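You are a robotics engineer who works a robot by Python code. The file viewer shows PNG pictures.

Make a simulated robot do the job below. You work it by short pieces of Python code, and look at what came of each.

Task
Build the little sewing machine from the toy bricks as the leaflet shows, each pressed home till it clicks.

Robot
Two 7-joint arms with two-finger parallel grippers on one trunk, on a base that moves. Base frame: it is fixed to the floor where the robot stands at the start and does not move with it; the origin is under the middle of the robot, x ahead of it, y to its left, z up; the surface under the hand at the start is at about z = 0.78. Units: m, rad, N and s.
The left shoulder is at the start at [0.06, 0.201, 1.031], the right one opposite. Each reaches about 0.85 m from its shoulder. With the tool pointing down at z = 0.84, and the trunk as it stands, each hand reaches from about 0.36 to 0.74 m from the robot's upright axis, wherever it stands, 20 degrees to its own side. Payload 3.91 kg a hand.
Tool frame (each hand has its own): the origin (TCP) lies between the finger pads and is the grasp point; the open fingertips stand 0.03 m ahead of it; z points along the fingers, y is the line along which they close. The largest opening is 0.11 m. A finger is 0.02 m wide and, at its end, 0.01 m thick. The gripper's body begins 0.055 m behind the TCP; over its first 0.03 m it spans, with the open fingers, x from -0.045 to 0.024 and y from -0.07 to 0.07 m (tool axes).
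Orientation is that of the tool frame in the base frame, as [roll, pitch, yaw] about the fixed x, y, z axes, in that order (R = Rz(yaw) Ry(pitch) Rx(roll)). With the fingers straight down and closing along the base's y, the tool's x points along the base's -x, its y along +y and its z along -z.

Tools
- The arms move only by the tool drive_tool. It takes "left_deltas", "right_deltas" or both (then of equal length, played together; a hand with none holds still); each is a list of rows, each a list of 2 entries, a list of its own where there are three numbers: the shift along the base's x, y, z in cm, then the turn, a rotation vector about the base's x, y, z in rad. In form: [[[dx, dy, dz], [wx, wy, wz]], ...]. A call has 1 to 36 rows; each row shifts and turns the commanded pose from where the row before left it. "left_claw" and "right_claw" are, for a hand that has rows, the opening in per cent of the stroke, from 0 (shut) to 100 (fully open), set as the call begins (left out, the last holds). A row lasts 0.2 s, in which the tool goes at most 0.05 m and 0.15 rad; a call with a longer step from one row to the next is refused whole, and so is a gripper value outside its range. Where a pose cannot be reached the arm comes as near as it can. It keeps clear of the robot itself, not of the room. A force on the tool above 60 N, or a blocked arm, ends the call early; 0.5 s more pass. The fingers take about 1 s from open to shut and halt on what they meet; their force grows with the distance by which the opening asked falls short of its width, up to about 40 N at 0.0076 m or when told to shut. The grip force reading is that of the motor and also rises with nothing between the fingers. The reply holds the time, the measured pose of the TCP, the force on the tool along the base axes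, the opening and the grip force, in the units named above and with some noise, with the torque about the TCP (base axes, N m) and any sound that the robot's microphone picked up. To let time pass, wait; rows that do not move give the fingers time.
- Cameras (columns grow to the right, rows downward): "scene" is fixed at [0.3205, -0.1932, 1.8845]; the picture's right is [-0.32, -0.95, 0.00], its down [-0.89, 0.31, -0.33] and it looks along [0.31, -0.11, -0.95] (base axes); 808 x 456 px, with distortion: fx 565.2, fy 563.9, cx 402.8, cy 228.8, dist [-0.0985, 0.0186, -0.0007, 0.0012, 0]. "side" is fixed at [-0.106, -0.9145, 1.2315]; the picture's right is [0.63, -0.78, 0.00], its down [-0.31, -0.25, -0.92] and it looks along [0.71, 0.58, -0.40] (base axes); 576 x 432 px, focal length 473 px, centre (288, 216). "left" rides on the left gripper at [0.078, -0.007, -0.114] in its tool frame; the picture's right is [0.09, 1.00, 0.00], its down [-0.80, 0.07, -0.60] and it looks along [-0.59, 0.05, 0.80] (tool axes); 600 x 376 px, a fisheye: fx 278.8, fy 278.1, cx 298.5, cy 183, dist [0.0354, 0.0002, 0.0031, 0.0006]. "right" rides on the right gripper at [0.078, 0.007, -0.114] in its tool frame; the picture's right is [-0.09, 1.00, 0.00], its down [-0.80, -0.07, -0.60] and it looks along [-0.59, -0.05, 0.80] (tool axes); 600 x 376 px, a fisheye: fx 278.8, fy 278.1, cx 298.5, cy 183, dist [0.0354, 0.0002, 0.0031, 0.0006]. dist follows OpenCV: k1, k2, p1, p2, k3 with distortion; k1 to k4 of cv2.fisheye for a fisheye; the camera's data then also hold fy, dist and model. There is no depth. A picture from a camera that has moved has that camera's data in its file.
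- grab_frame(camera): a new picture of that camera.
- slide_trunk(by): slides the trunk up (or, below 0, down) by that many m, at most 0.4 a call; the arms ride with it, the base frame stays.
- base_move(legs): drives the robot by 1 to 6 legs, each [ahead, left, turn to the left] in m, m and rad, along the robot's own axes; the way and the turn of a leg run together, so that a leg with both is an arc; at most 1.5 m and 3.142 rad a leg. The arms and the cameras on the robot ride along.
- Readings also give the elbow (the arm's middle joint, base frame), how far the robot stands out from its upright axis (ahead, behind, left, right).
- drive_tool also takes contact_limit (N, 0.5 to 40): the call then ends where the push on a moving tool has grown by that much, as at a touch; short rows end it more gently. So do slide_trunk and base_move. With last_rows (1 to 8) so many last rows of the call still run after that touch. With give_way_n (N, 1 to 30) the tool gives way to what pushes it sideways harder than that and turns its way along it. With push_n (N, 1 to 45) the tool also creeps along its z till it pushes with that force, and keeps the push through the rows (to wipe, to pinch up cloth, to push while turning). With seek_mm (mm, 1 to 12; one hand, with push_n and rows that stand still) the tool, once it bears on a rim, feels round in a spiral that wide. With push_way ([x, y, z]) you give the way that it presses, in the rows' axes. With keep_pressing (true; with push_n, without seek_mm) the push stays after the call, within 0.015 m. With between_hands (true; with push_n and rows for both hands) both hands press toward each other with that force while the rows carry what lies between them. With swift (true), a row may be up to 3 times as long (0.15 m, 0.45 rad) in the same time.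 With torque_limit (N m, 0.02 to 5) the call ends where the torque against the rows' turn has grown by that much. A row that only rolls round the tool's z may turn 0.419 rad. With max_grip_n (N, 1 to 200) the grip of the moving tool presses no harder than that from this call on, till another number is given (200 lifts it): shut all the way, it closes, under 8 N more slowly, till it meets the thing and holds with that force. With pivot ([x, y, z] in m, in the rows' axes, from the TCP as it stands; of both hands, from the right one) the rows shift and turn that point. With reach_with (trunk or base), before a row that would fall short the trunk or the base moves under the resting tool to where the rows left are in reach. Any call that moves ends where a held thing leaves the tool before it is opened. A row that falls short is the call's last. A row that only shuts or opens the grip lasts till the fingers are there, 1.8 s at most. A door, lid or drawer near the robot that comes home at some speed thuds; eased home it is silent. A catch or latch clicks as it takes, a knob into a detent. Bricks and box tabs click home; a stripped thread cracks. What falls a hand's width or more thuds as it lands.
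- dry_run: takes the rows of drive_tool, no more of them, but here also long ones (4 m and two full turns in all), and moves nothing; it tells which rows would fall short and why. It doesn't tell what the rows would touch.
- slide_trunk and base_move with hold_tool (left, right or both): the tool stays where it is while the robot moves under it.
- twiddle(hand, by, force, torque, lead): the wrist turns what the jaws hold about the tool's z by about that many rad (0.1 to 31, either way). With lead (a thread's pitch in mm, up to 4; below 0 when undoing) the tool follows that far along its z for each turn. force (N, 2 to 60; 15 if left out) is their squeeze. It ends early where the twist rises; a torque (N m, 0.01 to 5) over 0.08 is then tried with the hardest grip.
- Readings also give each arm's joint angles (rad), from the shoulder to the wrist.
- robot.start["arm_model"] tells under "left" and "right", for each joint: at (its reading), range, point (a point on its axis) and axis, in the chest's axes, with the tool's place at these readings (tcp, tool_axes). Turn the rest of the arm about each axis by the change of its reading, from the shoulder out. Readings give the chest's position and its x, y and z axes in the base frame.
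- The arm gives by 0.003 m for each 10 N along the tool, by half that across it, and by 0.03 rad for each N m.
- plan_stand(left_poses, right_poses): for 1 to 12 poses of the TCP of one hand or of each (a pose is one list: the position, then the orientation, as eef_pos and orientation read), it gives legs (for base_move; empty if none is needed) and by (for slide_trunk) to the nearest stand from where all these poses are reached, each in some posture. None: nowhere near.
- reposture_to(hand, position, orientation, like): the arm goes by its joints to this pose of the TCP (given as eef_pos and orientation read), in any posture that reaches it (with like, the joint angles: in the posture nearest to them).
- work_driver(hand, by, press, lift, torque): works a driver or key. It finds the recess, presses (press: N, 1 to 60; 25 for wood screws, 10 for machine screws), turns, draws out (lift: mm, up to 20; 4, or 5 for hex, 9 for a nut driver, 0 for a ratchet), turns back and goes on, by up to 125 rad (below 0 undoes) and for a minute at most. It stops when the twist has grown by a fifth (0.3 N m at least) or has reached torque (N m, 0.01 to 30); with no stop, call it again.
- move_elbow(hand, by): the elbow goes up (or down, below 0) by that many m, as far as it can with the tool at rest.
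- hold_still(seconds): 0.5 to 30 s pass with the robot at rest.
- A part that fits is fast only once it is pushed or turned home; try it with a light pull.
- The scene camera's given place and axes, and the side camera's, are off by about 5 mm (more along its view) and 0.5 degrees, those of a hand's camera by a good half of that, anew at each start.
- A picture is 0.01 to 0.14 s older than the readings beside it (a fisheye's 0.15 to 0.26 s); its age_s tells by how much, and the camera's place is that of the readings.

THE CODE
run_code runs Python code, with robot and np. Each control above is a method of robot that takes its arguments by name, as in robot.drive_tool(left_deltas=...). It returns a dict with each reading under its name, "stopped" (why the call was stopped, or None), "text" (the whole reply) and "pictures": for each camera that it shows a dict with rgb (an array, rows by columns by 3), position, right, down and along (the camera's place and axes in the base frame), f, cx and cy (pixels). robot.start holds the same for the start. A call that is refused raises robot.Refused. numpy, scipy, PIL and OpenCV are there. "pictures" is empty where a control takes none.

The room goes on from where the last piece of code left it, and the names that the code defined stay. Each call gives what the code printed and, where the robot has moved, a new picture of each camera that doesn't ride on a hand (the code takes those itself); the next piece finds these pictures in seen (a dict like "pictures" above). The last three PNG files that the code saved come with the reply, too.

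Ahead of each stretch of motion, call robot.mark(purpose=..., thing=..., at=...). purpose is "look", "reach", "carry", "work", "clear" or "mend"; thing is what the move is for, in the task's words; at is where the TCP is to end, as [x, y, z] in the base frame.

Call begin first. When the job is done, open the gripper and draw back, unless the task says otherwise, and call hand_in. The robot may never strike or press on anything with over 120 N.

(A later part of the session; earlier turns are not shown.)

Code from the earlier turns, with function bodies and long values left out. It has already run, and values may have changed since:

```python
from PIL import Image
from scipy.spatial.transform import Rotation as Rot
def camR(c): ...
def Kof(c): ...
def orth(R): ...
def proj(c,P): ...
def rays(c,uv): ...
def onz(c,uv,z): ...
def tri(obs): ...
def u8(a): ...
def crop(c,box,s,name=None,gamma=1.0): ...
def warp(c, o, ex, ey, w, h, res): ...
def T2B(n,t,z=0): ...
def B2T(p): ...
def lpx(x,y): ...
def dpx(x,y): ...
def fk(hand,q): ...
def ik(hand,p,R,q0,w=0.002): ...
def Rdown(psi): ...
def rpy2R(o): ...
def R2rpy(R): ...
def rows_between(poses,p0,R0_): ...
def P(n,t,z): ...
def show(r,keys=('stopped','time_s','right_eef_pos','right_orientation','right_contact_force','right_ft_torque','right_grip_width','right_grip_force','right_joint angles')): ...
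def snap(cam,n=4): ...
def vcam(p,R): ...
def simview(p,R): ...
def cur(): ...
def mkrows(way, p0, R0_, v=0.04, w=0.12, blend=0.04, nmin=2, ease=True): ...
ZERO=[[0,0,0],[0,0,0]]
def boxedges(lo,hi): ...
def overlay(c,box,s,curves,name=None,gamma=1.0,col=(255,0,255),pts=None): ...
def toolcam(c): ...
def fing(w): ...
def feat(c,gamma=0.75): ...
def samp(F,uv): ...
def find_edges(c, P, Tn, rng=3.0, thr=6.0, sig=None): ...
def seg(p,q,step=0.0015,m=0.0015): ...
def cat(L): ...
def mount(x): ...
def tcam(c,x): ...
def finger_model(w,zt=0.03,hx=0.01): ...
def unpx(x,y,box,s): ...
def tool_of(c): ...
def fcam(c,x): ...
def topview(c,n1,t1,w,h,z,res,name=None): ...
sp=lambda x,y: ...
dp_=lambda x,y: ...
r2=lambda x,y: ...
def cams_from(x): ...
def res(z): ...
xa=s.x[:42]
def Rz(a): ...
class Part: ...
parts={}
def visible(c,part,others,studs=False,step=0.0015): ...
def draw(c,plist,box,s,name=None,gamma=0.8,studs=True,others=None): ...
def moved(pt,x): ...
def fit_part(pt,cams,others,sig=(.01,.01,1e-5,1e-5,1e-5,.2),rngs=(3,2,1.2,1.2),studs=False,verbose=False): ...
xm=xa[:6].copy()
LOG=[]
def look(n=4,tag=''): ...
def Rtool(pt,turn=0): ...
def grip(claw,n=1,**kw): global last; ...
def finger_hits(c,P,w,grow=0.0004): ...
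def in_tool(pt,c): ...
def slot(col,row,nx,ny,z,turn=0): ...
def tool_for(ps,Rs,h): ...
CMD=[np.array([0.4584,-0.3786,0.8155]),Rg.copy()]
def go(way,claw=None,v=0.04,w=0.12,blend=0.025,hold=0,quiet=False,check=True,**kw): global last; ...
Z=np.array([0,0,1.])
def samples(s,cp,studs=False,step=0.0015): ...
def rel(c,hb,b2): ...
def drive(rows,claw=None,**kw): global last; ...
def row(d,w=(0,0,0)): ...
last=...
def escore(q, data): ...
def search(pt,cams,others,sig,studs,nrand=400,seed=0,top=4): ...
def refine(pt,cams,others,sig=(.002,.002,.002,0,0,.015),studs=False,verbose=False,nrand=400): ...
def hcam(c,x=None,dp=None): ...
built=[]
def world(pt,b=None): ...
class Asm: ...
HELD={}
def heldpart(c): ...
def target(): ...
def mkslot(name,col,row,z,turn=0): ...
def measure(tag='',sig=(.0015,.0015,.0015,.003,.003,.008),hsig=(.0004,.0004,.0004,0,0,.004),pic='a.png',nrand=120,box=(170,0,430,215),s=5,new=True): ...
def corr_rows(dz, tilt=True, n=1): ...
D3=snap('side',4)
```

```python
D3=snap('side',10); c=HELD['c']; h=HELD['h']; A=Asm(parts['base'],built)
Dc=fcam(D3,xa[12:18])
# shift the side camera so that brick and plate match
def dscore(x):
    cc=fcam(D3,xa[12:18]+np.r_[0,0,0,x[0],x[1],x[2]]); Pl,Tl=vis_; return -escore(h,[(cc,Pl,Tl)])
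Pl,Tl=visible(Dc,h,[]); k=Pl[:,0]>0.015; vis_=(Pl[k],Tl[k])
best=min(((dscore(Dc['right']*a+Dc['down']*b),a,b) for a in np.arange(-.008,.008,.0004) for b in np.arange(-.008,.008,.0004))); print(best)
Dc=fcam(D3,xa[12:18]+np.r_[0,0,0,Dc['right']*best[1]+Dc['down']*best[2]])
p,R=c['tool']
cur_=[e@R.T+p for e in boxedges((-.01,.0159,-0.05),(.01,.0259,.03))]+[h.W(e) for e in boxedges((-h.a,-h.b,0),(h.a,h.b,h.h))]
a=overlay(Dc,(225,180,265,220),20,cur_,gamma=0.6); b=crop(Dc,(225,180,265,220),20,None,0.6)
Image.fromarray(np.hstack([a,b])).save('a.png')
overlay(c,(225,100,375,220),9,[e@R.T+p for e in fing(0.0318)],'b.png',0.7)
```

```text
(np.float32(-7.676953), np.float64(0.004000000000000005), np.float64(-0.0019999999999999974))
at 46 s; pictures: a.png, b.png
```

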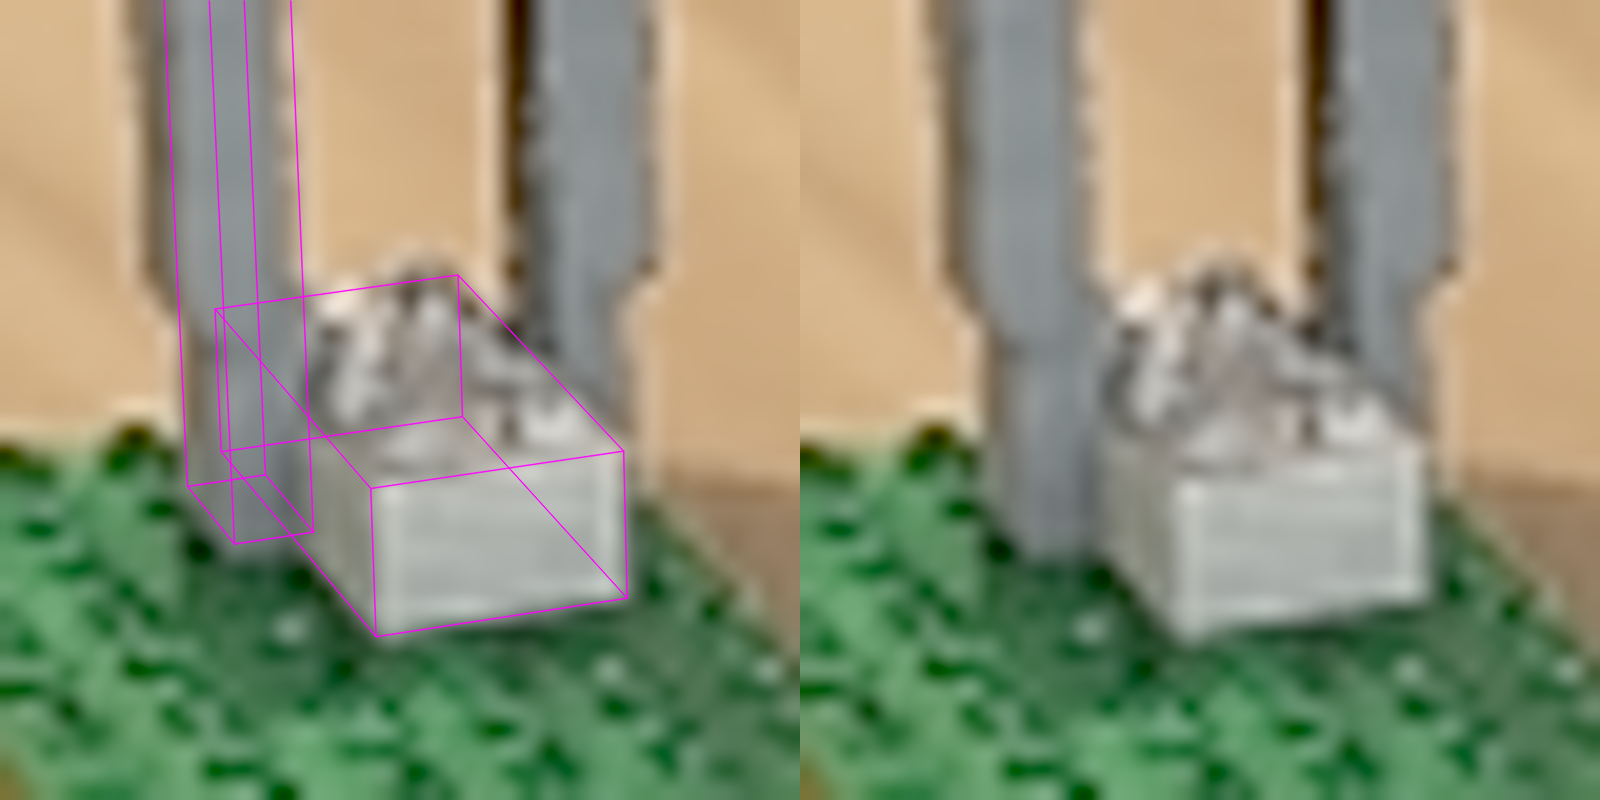

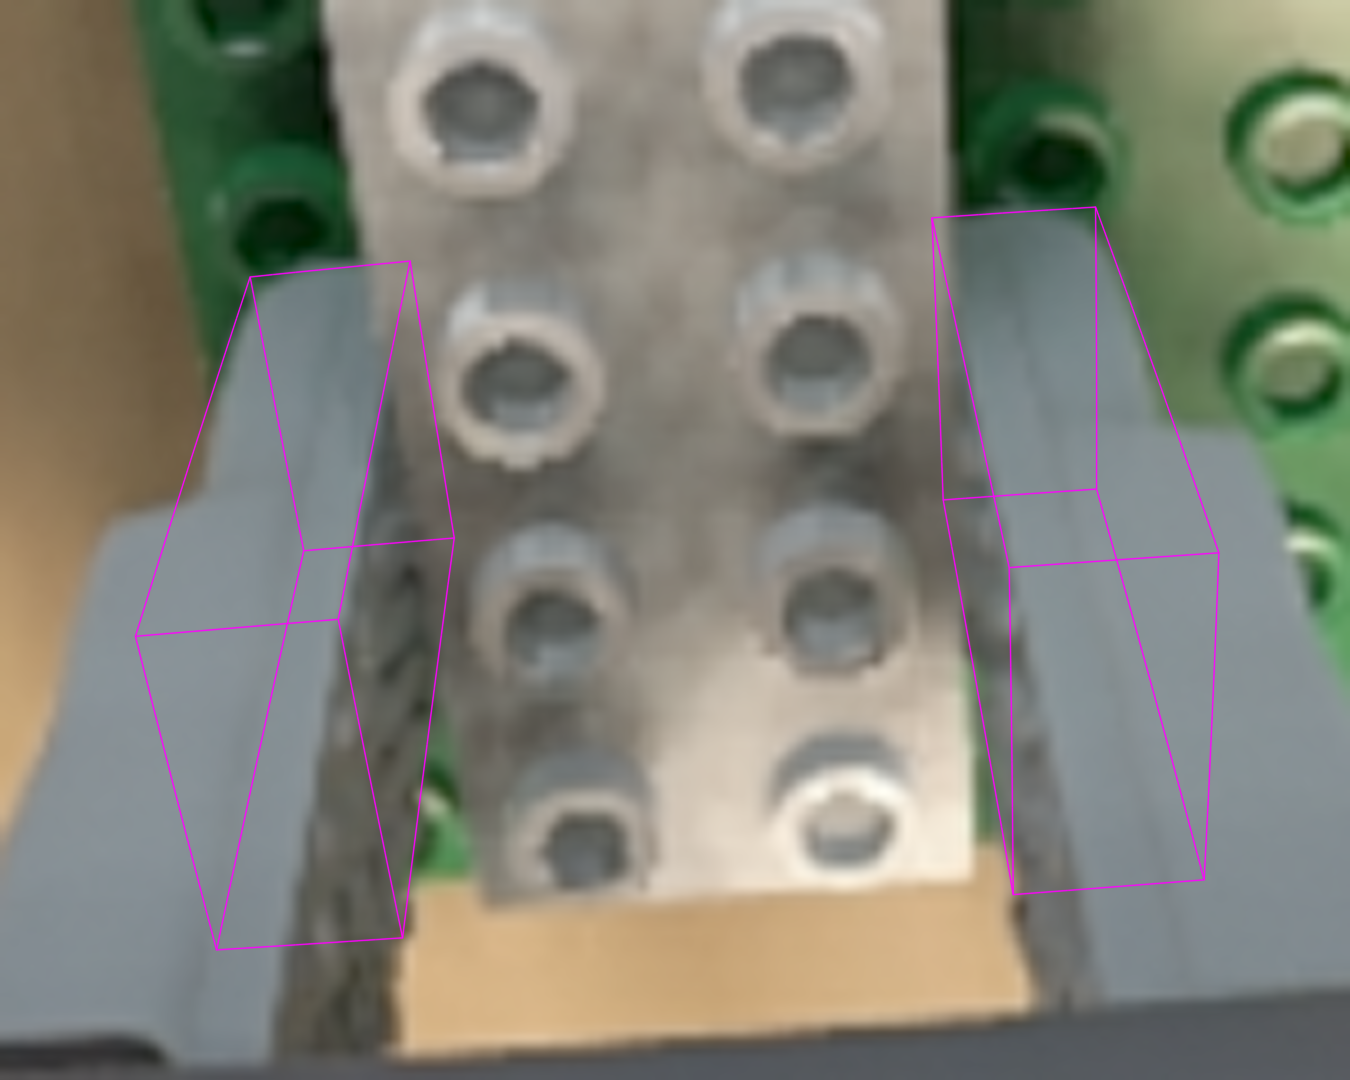

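```python
robot.mark(purpose='mend',thing='white 2x4 brick',at=(cur()[0]+Z*0.007).tolist())
drive([ZERO]*5,push_n=1.5)
z0=cur()[0][2]
drive([ZERO,ZERO,row([0,0,0.004]),row([0,0,0.004])],claw=35)
print('risen',cur()[0][2]-z0)
```

```text
stopped None | time_s 47.7 | eef_pos [0.6633, -0.1627, 0.8205] | orientation [-3.134, 0.0, -2.069] | contact_force [0.5, -0.6, 1.9] | ft_torque [0.01, 0.01, 0.0] | grip_width 0.0307 | grip_force 40.0 | joint angles [0.609, 0.682, -0.394, 1.763, 0.049, 0.454, -0.829]
   >> right joints allow a turn about the tool's z of: [4.712, -2.967]
   moved mm [-0.7 -1.7 -0.4]
stopped None | time_s 49.1 | eef_pos [0.6638, -0.1637, 0.8276] | orientation [-3.136, 0.0, -2.069] | contact_force [-0.9, 0.1, 0.5] | ft_torque [-0.01, 0.02, 0.03] | grip_width 0.0385 | grip_force 0.1 | joint angles [0.604, 0.663, -0.4, 1.768, 0.042, 0.469, -0.827]
   >> right joints allow a turn about the tool's z of: [4.712, -2.967]
   moved mm [ 0.8 -0.7  7.1]
risen 0.007099999999999995
at 49 s; pictures: scene, side
```

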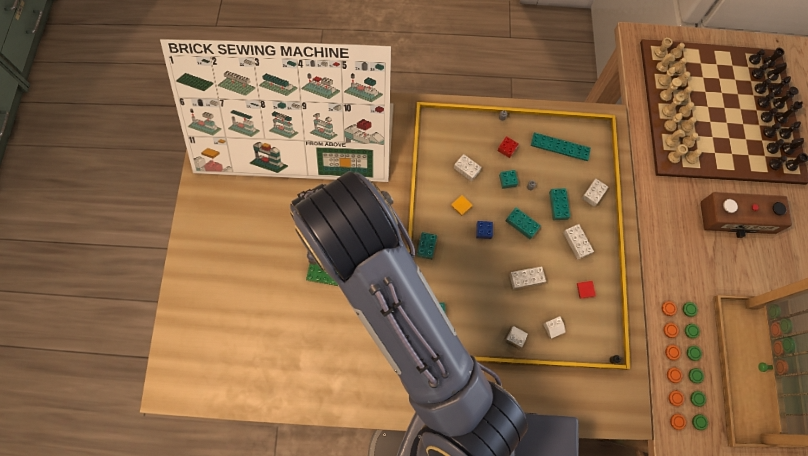

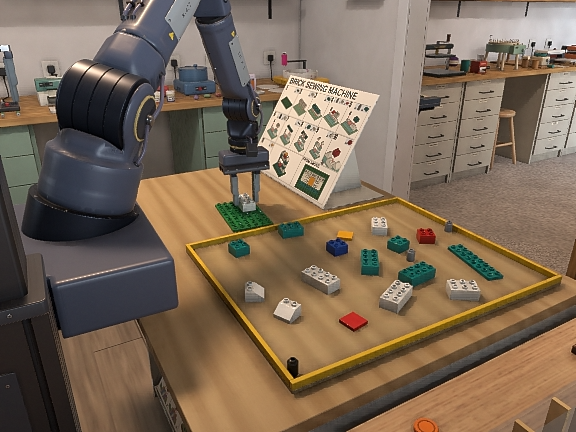

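```python
last=robot.hold_still(seconds=0.5)
dm=np.array([0.0018,0,-0.0034]); xm=xm+np.r_[dm,0,0,0]
HELD['t']=HELD['t']+dm+[0,0,0.0075]
parts['base'].p=parts['base'].p+cur()[1]@dm
measure('loose',sig=(.0015,.0015,.0015,.003,.003,.008),hsig=(.0015,.0015,.002,0,0,.01)); LOG[-1]['held']=False
```

```text
loose: off mm [-0.15 -0.01  3.98] deg [ 0.05 -0.07  0.2 ] | held [ 3.98  3.07 37.33] rms 0.29 | base [0.6535 0.0668 0.7829] yaw -96.55 rms 0.29 n 643
at 50 s; pictures: scene, side, a.png
```

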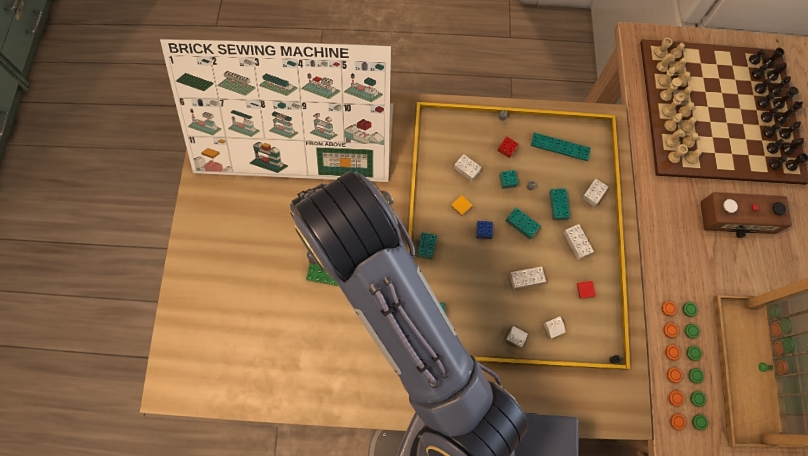

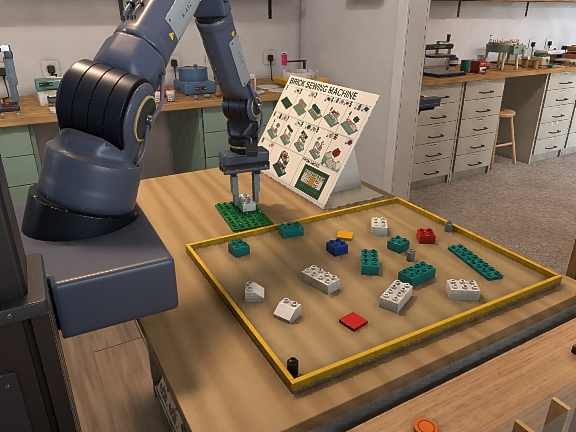

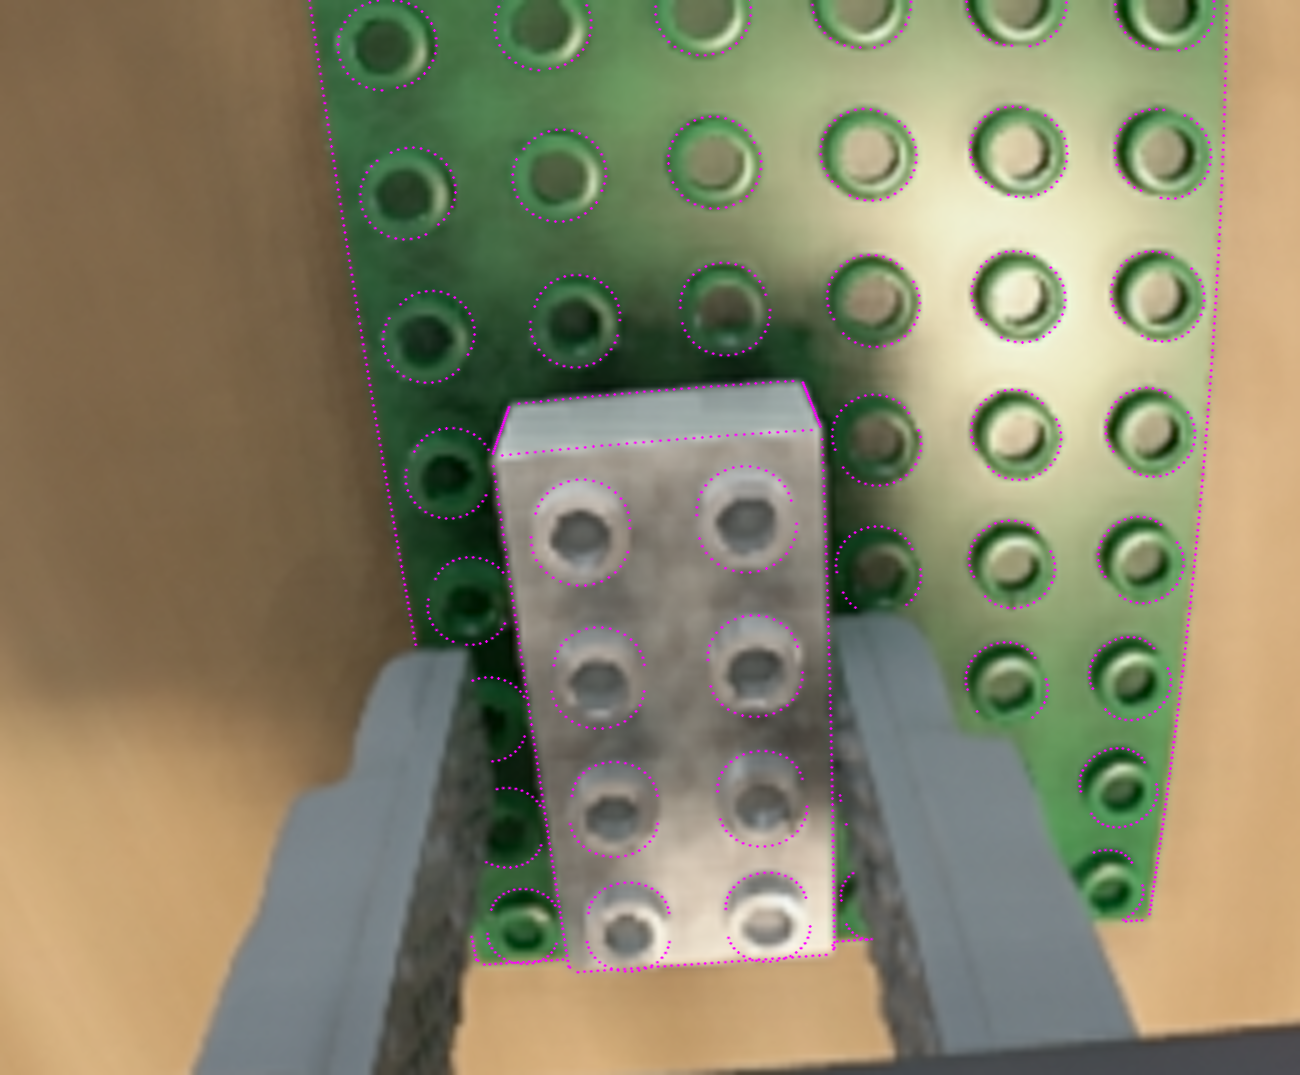

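```python
R=cur()[1]
drive([row(R@np.array([0.004,0.003,0])+Z*0.0003)])
drive([ZERO],claw=0)
robot.mark(purpose='work',thing='white 2x4 brick',at=(cur()[0]-Z*0.004).tolist())
drive([row([0,0,-0.002])]*12,contact_limit=35)
HELD['t']=np.array([0,0,0.0376]); 
measure('pressed',sig=(.0015,.0015,.0025,.003,.003,.008),hsig=(.0015,.0005,.0015,0,0,.01))
```

```text
stopped None | time_s 50.2 | eef_pos [0.6584, -0.1649, 0.829] | orientation [-3.136, 0.0, -2.069] | contact_force [-0.6, 0.7, -0.3] | ft_torque [0.07, -0.01, 0.0] | grip_width 0.0385 | grip_force 0.0 | joint angles [0.599, 0.653, -0.401, 1.789, 0.04, 0.457, -0.826]
   >> right joints allow a turn about the tool's z of: [4.712, -2.967]
   moved mm [-4.6 -3.3  1.5]
stopped None | time_s 51.2 | eef_pos [0.6605, -0.1659, 0.8281] | orientation [-3.136, -0.002, -2.069] | contact_force [0.1, 0.6, 0.7] | ft_torque [0.02, -0.01, 0.0] | grip_width 0.0305 | grip_force 40.0 | joint angles [0.6, 0.654, -0.401, 1.785, 0.04, 0.461, -0.827]
   >> right joints allow a turn about the tool's z of: [4.712, -2.967]
   moved mm [ 2.3 -0.1 -0.9]
stopped stopped in row 10 (right hand): the force on the tool changed by as much as was asked; the commanded pose now lies on the row's line, as far along as the tool got | time_s 53.8 | eef_pos [0.6602, -0.1636, 0.8254] | orientation [-3.137, -0.002, -2.067] | contact_force [0.4, 0.3, 3.2] | ft_torque [-0.19, -0.04, 0.07] | grip_width 0.0305 | grip_force 40.3 | joint angles [0.606, 0.665, -0.396, 1.78, 0.038, 0.454, -0.826]
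   >> right joints allow a turn about the tool's z of: [4.712, -2.967]
   >> heard: click
   >> stopped in row 10 (right hand): the force on the tool changed by as much as was asked; the commanded pose now lies on the row's line, as far along as the tool got
   moved mm [-1.2  2.  -2.7]
pressed: off mm [-0.33  0.    0.11] deg [ 0.24 -0.09  0.13] | held [ 0.03 -0.04 38.43] rms 0.31 | base [0.6536 0.0687 0.7837] yaw -96.45 rms 0.30 n 626
at 54 s; pictures: scene, side, a.png
```

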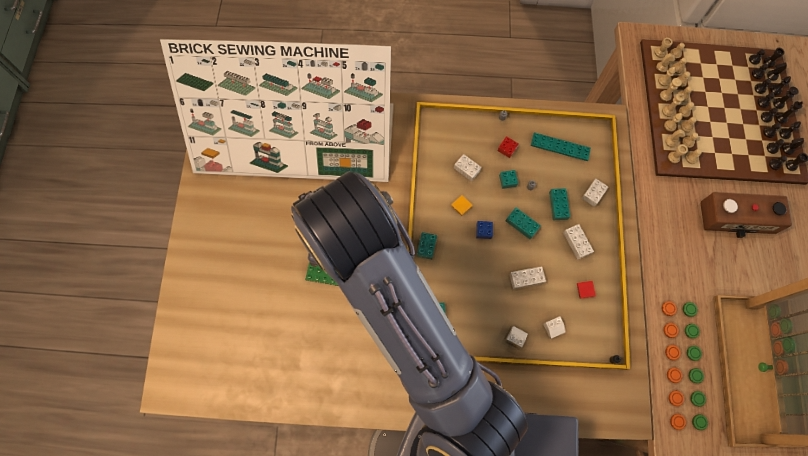

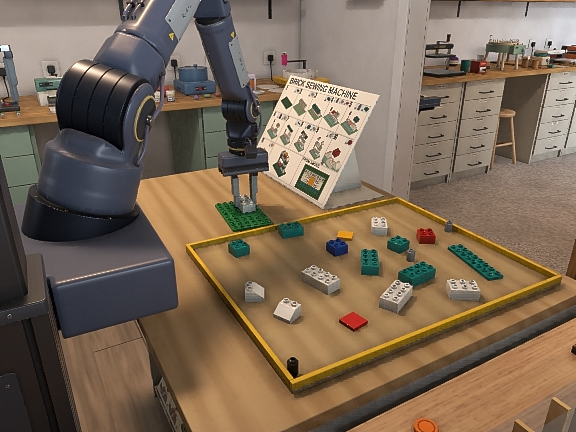

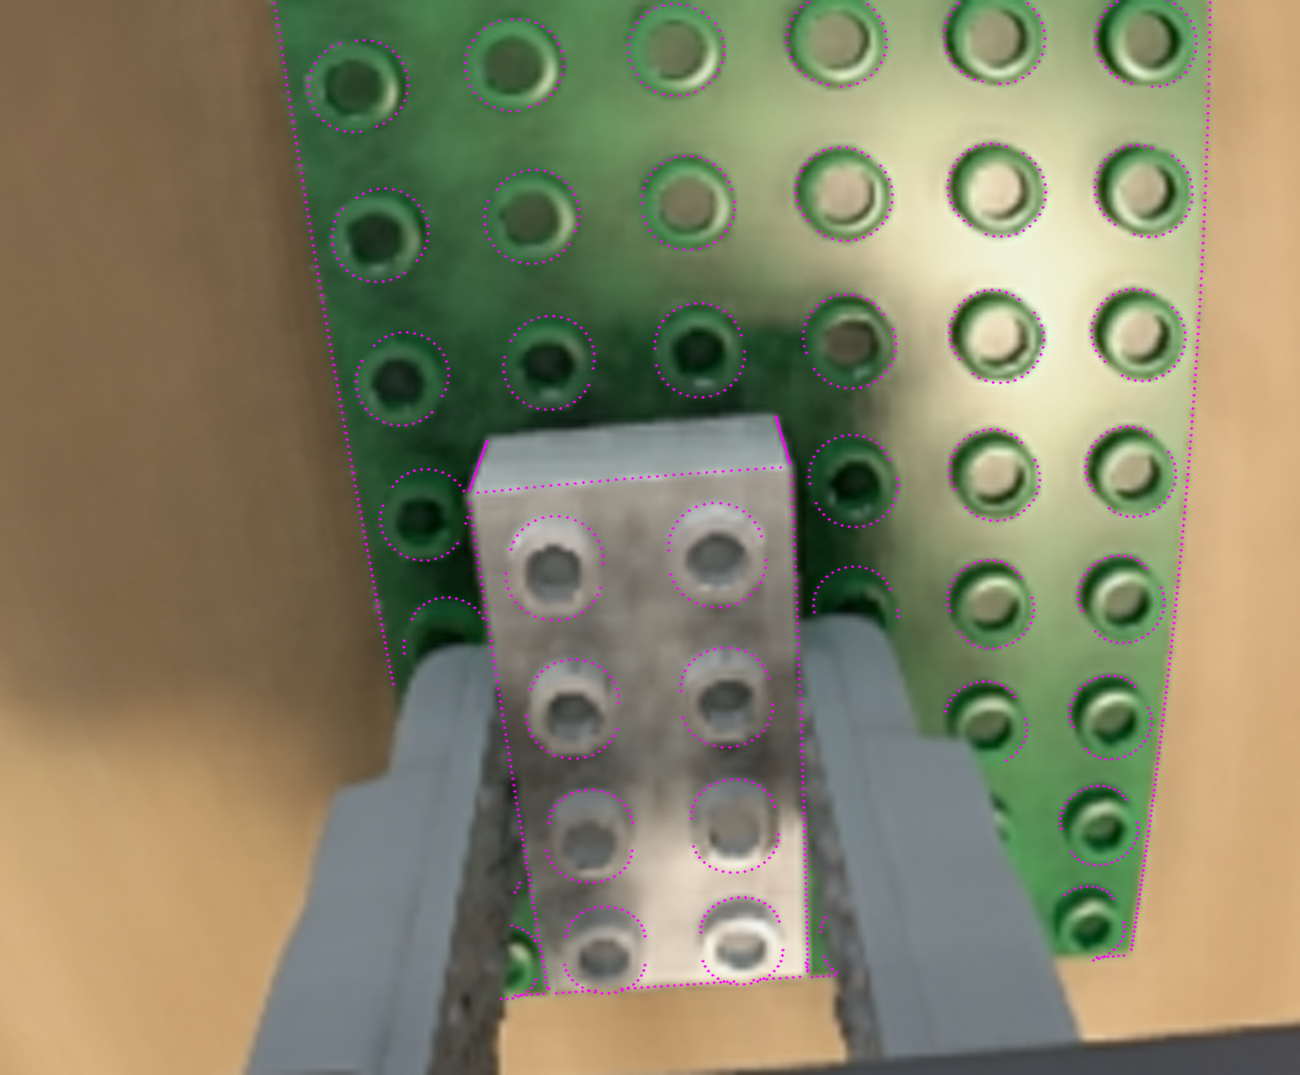

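```python
XB=np.array([-0.00025,0,0])
ZT=0.786
tray=[k for k in parts if k!='base']
for k in tray: parts[k].p[2]=ZT
def done():
    nm=HELD['part'].name; built.append(HELD['slot']); tray.remove(nm); HELD.clear()
def shift_to(p,R,**kw): return go([(p,R)],**kw)
def hover(name,turn,claw,tip=0.008,via=(),up=0.035,off=(0,0,0),Rg=None,pic=True,sig=(.002,.002,.002,0,0,.025),v=0.045):
    pt=parts[name]; Rg=Rtool(pt,turn) if Rg is None else Rg
    tipP=pt.W(np.array(off,float)+[0,0,tip]); pg=tipP-Rg[:,2]*0.03
    robot.mark(purpose='reach',thing=NAMES[name],at=pg.tolist())
    go(list(via)+[(pg+Z*(up+0.03),Rg),(pg+Z*up,Rg)],claw=claw,hold=2,v=v,w=0.14)
    return see(name,Rg,tip,off,pic,sig)
def see(name,Rg,tip,off=(0,0,0),pic=True,sig=(.002,.002,.002,0,0,.025),new=True):
    pt=parts[name]
    c=look(4,'hover '+name) if new else hcam(LOG[-1]); oth=[parts[k] for k in tray]
    q=refine(pt,[c],oth,sig=sig,verbose=True,nrand=300); print('   z',q.p[2].round(4))
    if pic: draw(c,[q],(190,10,410,215),5,'a.png',others=oth)
    GR.update(name=name,q=q,c=c,Rg=Rot.from_matrix(q.R@pt.R.T).as_matrix()@Rg,tip=tip,off=off); return q
GR={}
NAMES={'w4a':'white 2x4 brick','w4b':'white 2x4 brick','w4c':'white 2x4 brick','t4a':'teal 2x4 brick','t4b':'teal 2x4 brick','t3':'teal 2x3 brick','w3a':'white 2x3 brick','w3b':'white 2x3 brick','t2a':'teal 2x2 brick','t2b':'teal 2x2 brick','red':'red 2x2 brick','p8':'teal 2x8 plate','otile':'orange tile','rtile':'red tile','s1':'white slope brick','s2':'white slope brick','gA':'grey round brick','gB':'grey round brick','blk':'black round brick'}
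def release(claw,name):
    robot.mark(purpose='clear',thing=NAMES[name],at=(CMD[0]+Z*0.04).tolist())
    drive([ZERO],claw=claw)
release(45,'w4a'); done()
hover('w4b',0,45,via=[(CMD[0]+Z*0.05,CMD[1])])
```

```text
stopped None | time_s 54.5 | eef_pos [0.6592, -0.1637, 0.824] | orientation [-3.136, -0.002, -2.069] | contact_force [-0.2, -0.2, 0.5] | ft_torque [0.06, 0.03, 0.02] | grip_width 0.0494 | grip_force 0.1 | joint angles [0.604, 0.668, -0.396, 1.784, 0.04, 0.45, -0.824]
   >> right joints allow a turn about the tool's z of: [4.712, -2.967]
   moved mm [-0.9 -0.5 -1.4]
stopped None | time_s 57.9 | eef_pos [0.4914, -0.5167, 0.8575] | orientation [3.137, -0.004, -1.698] | contact_force [0.6, 0.4, 0.8] | ft_torque [0.01, 0.02, -0.01] | grip_width 0.0494 | grip_force 0.2 | joint angles [1.997, 0.396, -0.012, 2.087, 0.415, 0.367, -2.648]
   >> right joints allow a turn about the tool's z of: [6.283, -0.698]
   err mm (n,t,z) [ 2.4 -2.1 -1.5] mrad [-3.  5.  4.]
w4b moved mm [-0.28  2.48 -1.19] deg [ 0.   -0.   -0.55] rms 0.26 168
   z 0.7848
at 58 s; pictures: scene, side, a.png
```

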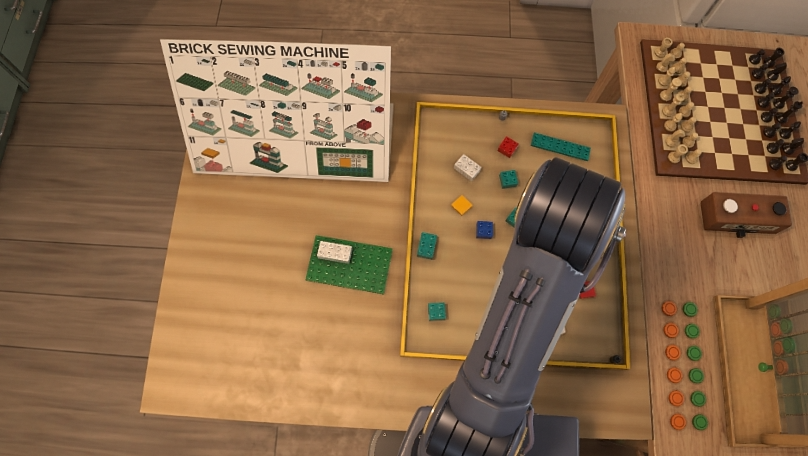

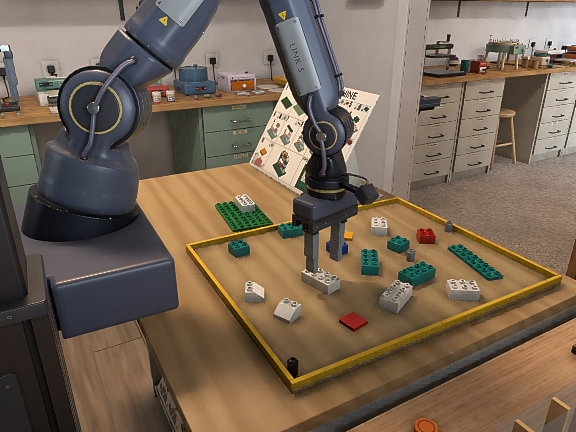

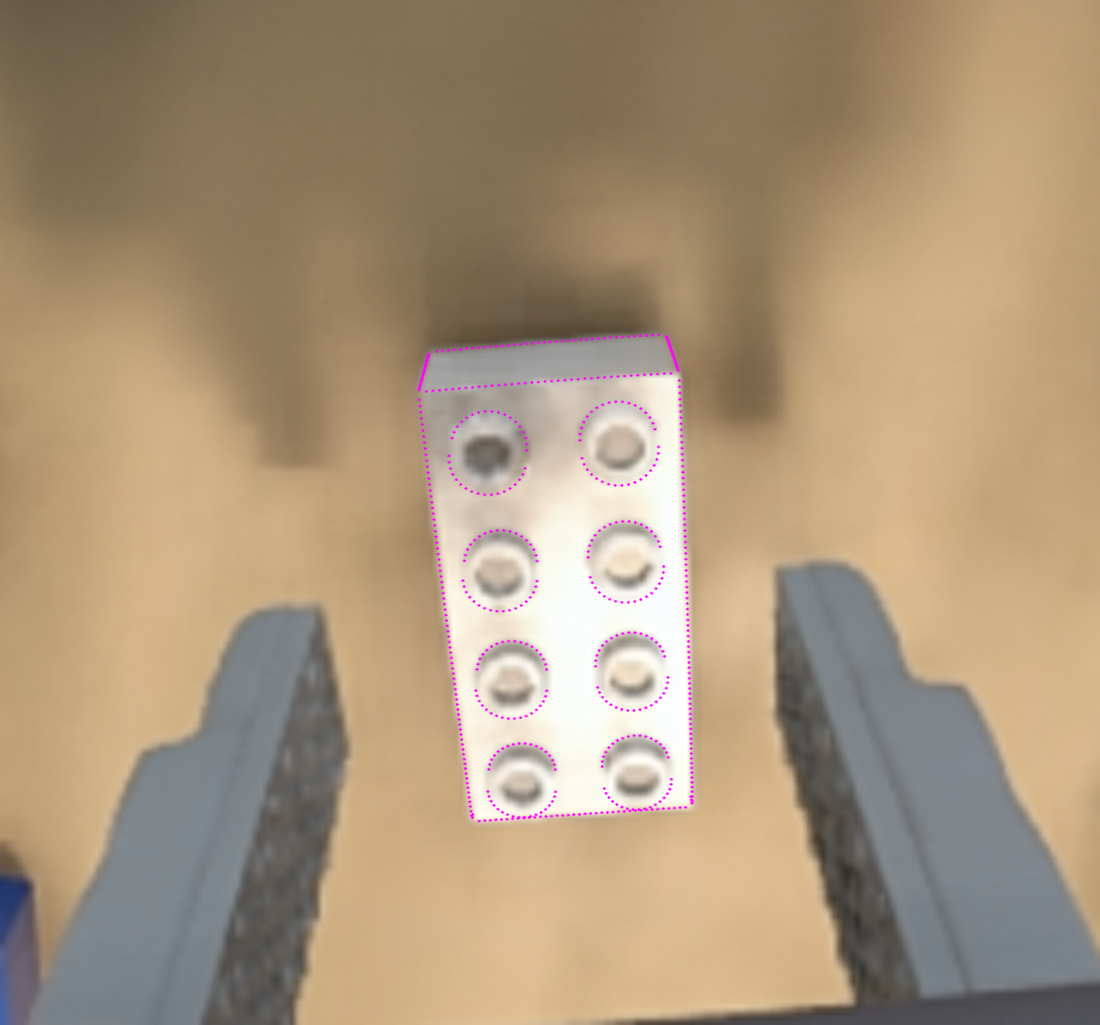

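```python
def rebase(k=0.6):
    p,R=cur(); CMD[0]=CMD[0]+k*(p-CMD[0]); CMD[1]=Rot.from_rotvec(k*Rot.from_matrix(R@CMD[1].T).as_rotvec()).as_matrix()@CMD[1]
def take(slot,pic='b.png',close=True,contact=None,hs=(.001,.001,.001,0,0,.01),**kw):
    q=GR['q']; p,R=GR['c']['tool']; Rg=GR['Rg']
    pg=q.W(np.array(GR['off'],float)+[0,0,GR['tip']])-Rg[:,2]*0.03
    CMD[0]=p.copy(); CMD[1]=R.copy()   # the picture's own frame
    go([(pg,Rg)],v=0.018,**({'contact_limit':contact} if contact else {}))
    HELD.clear(); HELD.update(part=parts[GR['name']],slot=slot,t=Rg.T@(q.p-pg),R=Rg.T@q.R)
    if close: shut(pic,hs,**kw)
def shut(pic='b.png',hs=(.001,.001,.001,0,0,.01),**kw):
    drive([ZERO],claw=0,**kw)
    c=look(4,'grip'); LOG[-1]['held']=c['held']=True
    h=refine(heldpart(c),[c],[],sig=hs,nrand=150); HELD['t'],HELD['R']=in_tool(h,c)
    print('held',(HELD['t']*1000).round(2),'rms %.2f'%h.rms,h.N,'bottom z',h.p[2].round(4))
    if pic: draw(c,[h],(190,10,410,215),4,pic)
def carry(dz=0.011,off=(0,0),lift=0.045,zsafe=None,via=None,v=0.045,**kw):
    ps,Rs=target(); b=parts['base']; Rs=Rz(np.arctan2(Rs[1,0],Rs[0,0]))
    pp,Rp=tool_for(ps,Rs,(HELD['t'],HELD['R'])); ph=pp+b.R@np.array([off[0],off[1],0])
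    robot.mark(purpose='carry',thing=NAMES[HELD['part'].name],at=pp.tolist())
    top=max(CMD[0][2]+lift+0.01,pp[2]+lift+0.005) if zsafe is None else zsafe
    way=[(CMD[0]+Z*(lift+0.01),CMD[1])]+(via or [])+[(np.r_[ph[:2],top],Rp),(ph+Z*dz,Rp)]
    go(way,hold=2,v=v,w=0.14,blend=0.02); rebase()
    return measure('hover',sig=(.002,.002,.002,.003,.003,.01),nrand=250,**kw)
take(mkslot('w4b',5,3,0))
carry(off=(0.003,0))
```

```text
stopped None | time_s 59.6 | eef_pos [0.4882, -0.5095, 0.8231] | orientation [-3.138, 0.004, -1.714] | contact_force [0.0, -0.5, -1.1] | ft_torque [0.01, 0.02, -0.02] | grip_width 0.0494 | grip_force 0.0 | joint angles [2.04, 0.501, 0.065, 2.089, 0.468, 0.255, -2.683]
   >> right joints allow a turn about the tool's z of: [6.283, -0.873]
   err mm (n,t,z) [-3.1  0.9  0.3] mrad [ 3. -4. -2.]
stopped None | time_s 60.6 | eef_pos [0.4882, -0.509, 0.8234] | orientation [-3.141, 0.003, -1.713] | contact_force [-0.9, -0.1, 2.0] | ft_torque [-0.1, 0.0, -0.02] | grip_width 0.0305 | grip_force 40.0 | joint angles [2.033, 0.501, 0.058, 2.089, 0.464, 0.257, -2.677]
   >> right joints allow a turn about the tool's z of: [6.283, -0.873]
   moved mm [-0.2  0.5  0.3]
held [ 1.77 -0.11 37.54] rms 0.29 158 bottom z 0.7859
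stopped None | time_s 63.5 | eef_pos [0.6273, -0.2199, 0.8352] | orientation [3.141, 0.003, -2.075] | contact_force [0.6, -0.3, 0.2] | ft_torque [0.02, -0.01, -0.01] | grip_width 0.0305 | grip_force 40.3 | joint angles [0.689, 0.557, -0.417, 1.951, 0.099, 0.37, -0.998]
   >> right joints allow a turn about the tool's z of: [4.887, -2.967]
   err mm (n,t,z) [-1.8  0.7 -0.2] mrad [ 3. -1. -1.]
hover: off mm [ 1.32 -2.52 12.47] deg [-0.33 -0.37  0.01] | held [ 2.06 -0.04 36.89] rms 0.32 | base [0.6541 0.0674 0.7829] yaw -96.49 rms 0.33 n 568
at 63 s; pictures: scene, side, b.png, a.png
```

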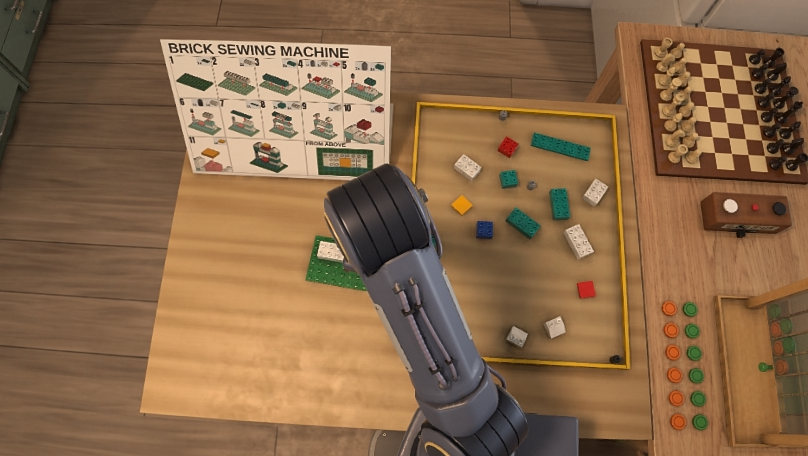

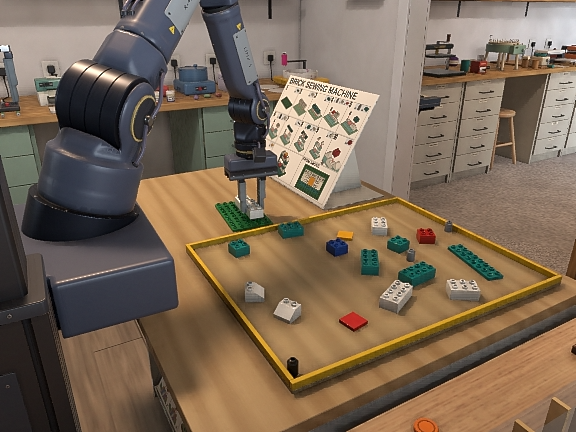

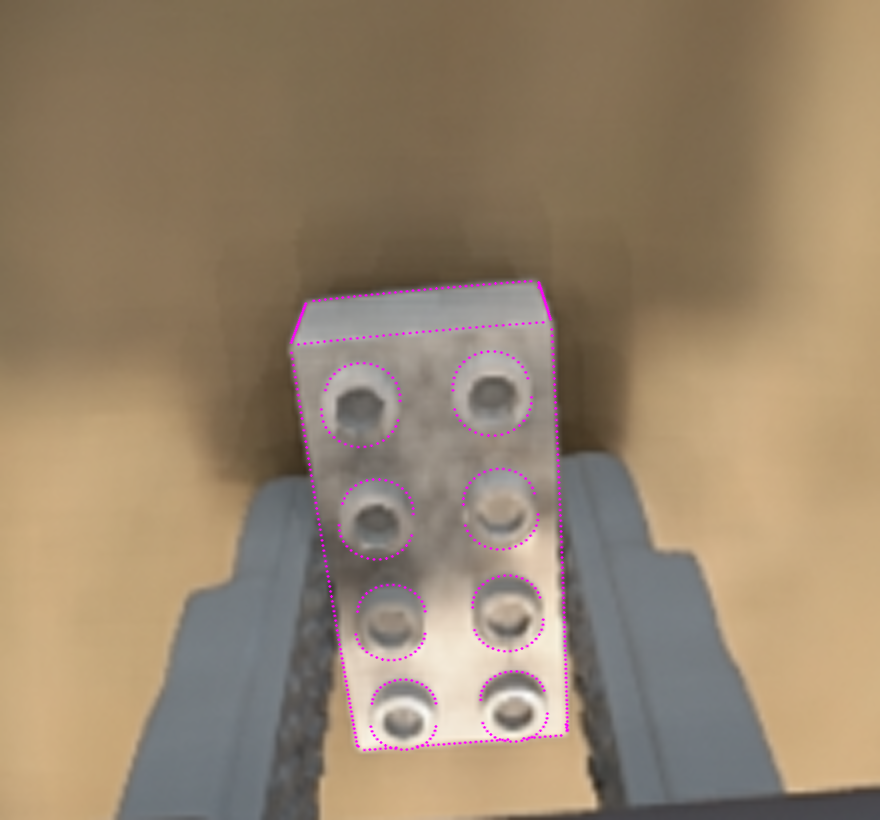

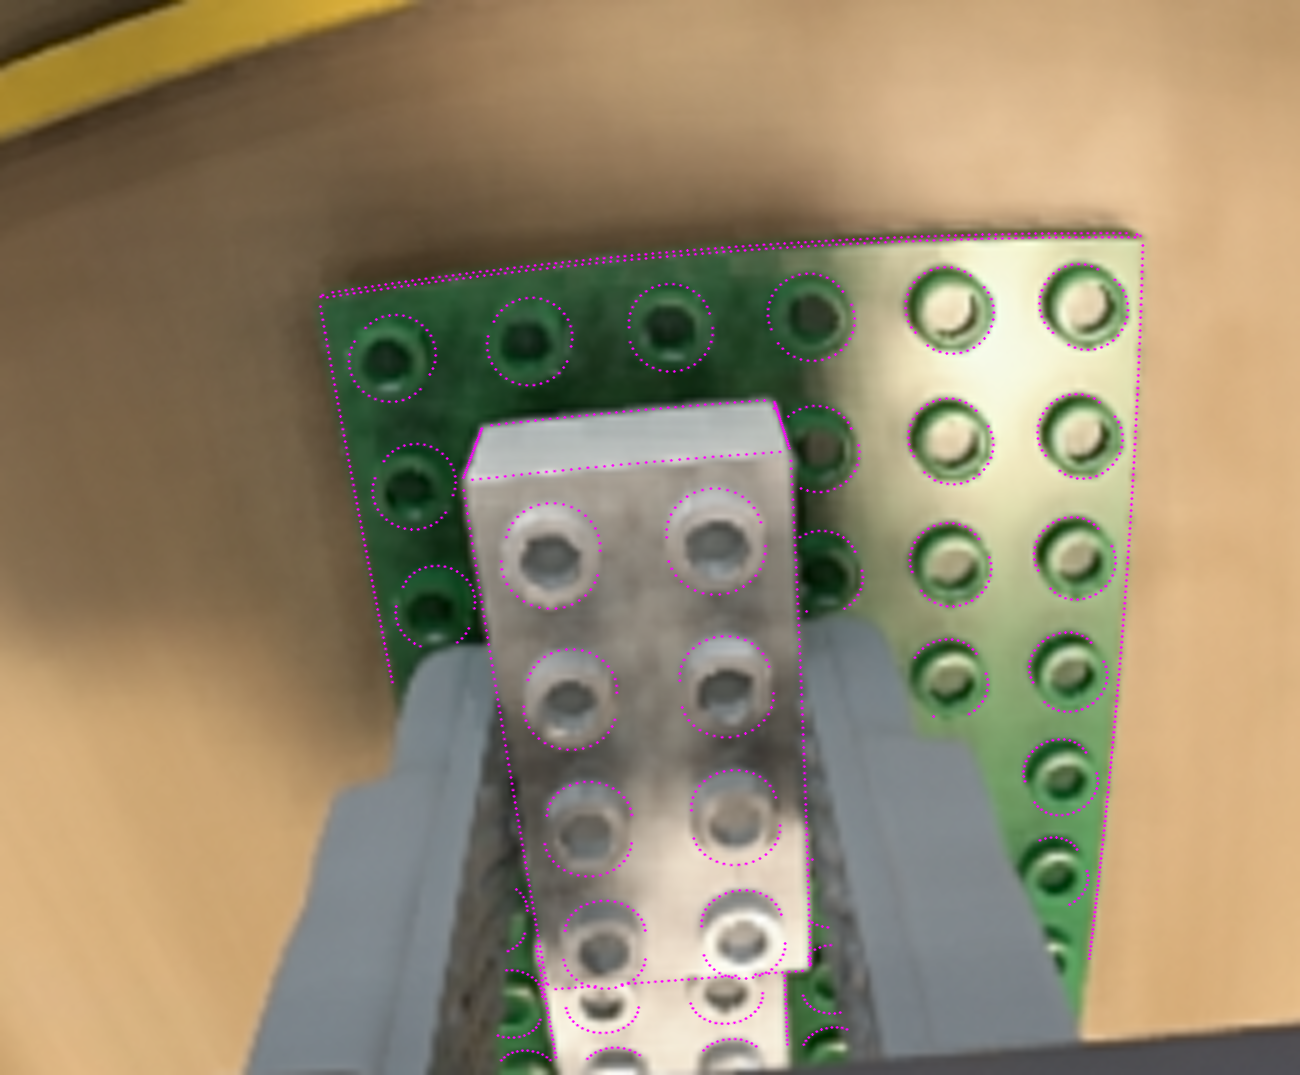

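```python
def approach(z=0.0062,aim=(-0.00025,0),tilt=0.6,n=2,hold=2,pic=None,**kw):
    HELD['e'][:2]-=np.array(aim); HELD['w'][:2]*=tilt
    drive(corr_rows(z-HELD['e'][2],n=n)+[ZERO]*hold)
    return measure('near',sig=(.001,.001,.001,.003,.003,.005),nrand=80,pic=pic,**kw)
HELD['e'][2]-=0  # measured
_p=parts['base'].p.copy()
approach()
```

```text
stopped None | time_s 64.3 | eef_pos [0.6296, -0.2177, 0.8274] | orientation [3.141, 0.003, -2.075] | contact_force [-0.5, 0.5, 0.2] | ft_torque [-0.04, 0.0, 0.02] | grip_width 0.0305 | grip_force 40.3 | joint angles [0.703, 0.581, -0.405, 1.937, 0.106, 0.36, -1.004]
   >> right joints allow a turn about the tool's z of: [4.887, -2.967]
   moved mm [ 1.3  2.9 -7.8]
near: off mm [ 0.39 -0.41  5.36] deg [-0.42 -0.35  0.05] | held [ 2.06 -0.03 36.82] rms 0.30 | base [0.6531 0.0696 0.7822] yaw -96.48 rms 0.36 n 571
at 64 s; pictures: scene, side
```

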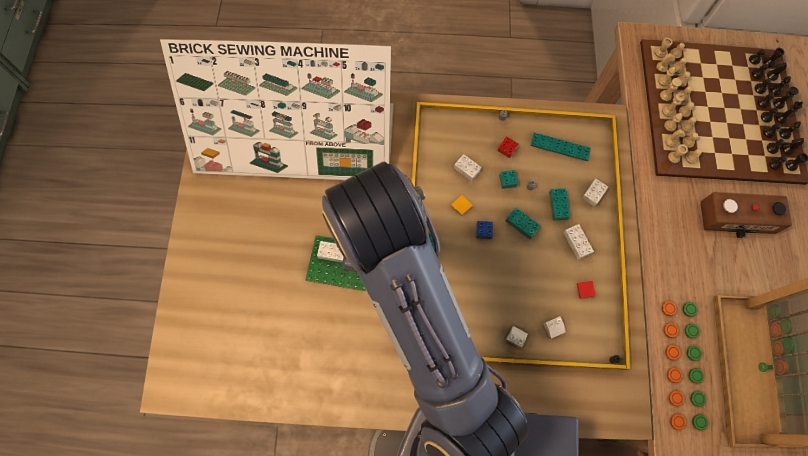

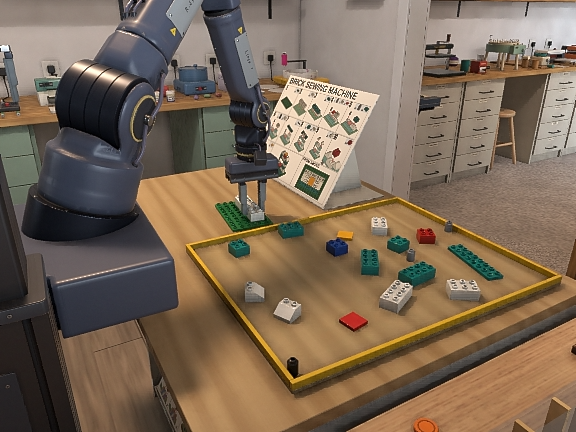

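```python
def press(F=32,aim=(-0.0001,0),gain=1.0,dz0=0.0,step=0.002,n=14,tilt=False,pic='a.png',meas=True,**kw):
    nm=HELD['part'].name
    robot.mark(purpose='work',thing=NAMES[nm],at=(cur()[0]-Z*HELD['e'][2]).tolist())
    HELD['e'][:2]=(HELD['e'][:2]-np.array(aim))*gain
    dn=-parts['base'].R[:,2]*0-Z
    r=drive(corr_rows(dz0,tilt=tilt)+[row(dn*0.001)]+[row(dn*step)]*n,contact_limit=F)
    ck='click' in r['text']
    if meas: measure('pressed',sig=(.001,.001,.0015,.003,.003,.005),hsig=(.0006,.0004,.0008,0,0,.004),pic=pic,**kw)
    return ck
press(F=28)
```

```text
stopped stopped in row 11 (right hand): the force on the tool changed by as much as was asked; the commanded pose now lies on the row's line, as far along as the tool got | time_s 67.0 | eef_pos [0.6319, -0.218, 0.8237] | orientation [3.141, 0.003, -2.075] | contact_force [0.7, 1.6, 3.7] | ft_torque [-0.01, -0.05, 0.04] | grip_width 0.0305 | grip_force 40.1 | joint angles [0.716, 0.595, -0.394, 1.927, 0.106, 0.353, -1.005]
   >> right joints allow a turn about the tool's z of: [4.887, -2.967]
   >> heard: click
   >> stopped in row 11 (right hand): the force on the tool changed by as much as was asked; the commanded pose now lies on the row's line, as far along as the tool got
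   moved mm [ 2.2  0.6 -3.7]
pressed: off mm [-0.01 -0.03  1.17] deg [-0.18 -0.33  0.25] | held [ 2.1  -0.02 36.07] rms 0.30 | base [0.655  0.0698 0.7835] yaw -96.76 rms 0.36 n 559
at 67 s; pictures: scene, side, a.png
```

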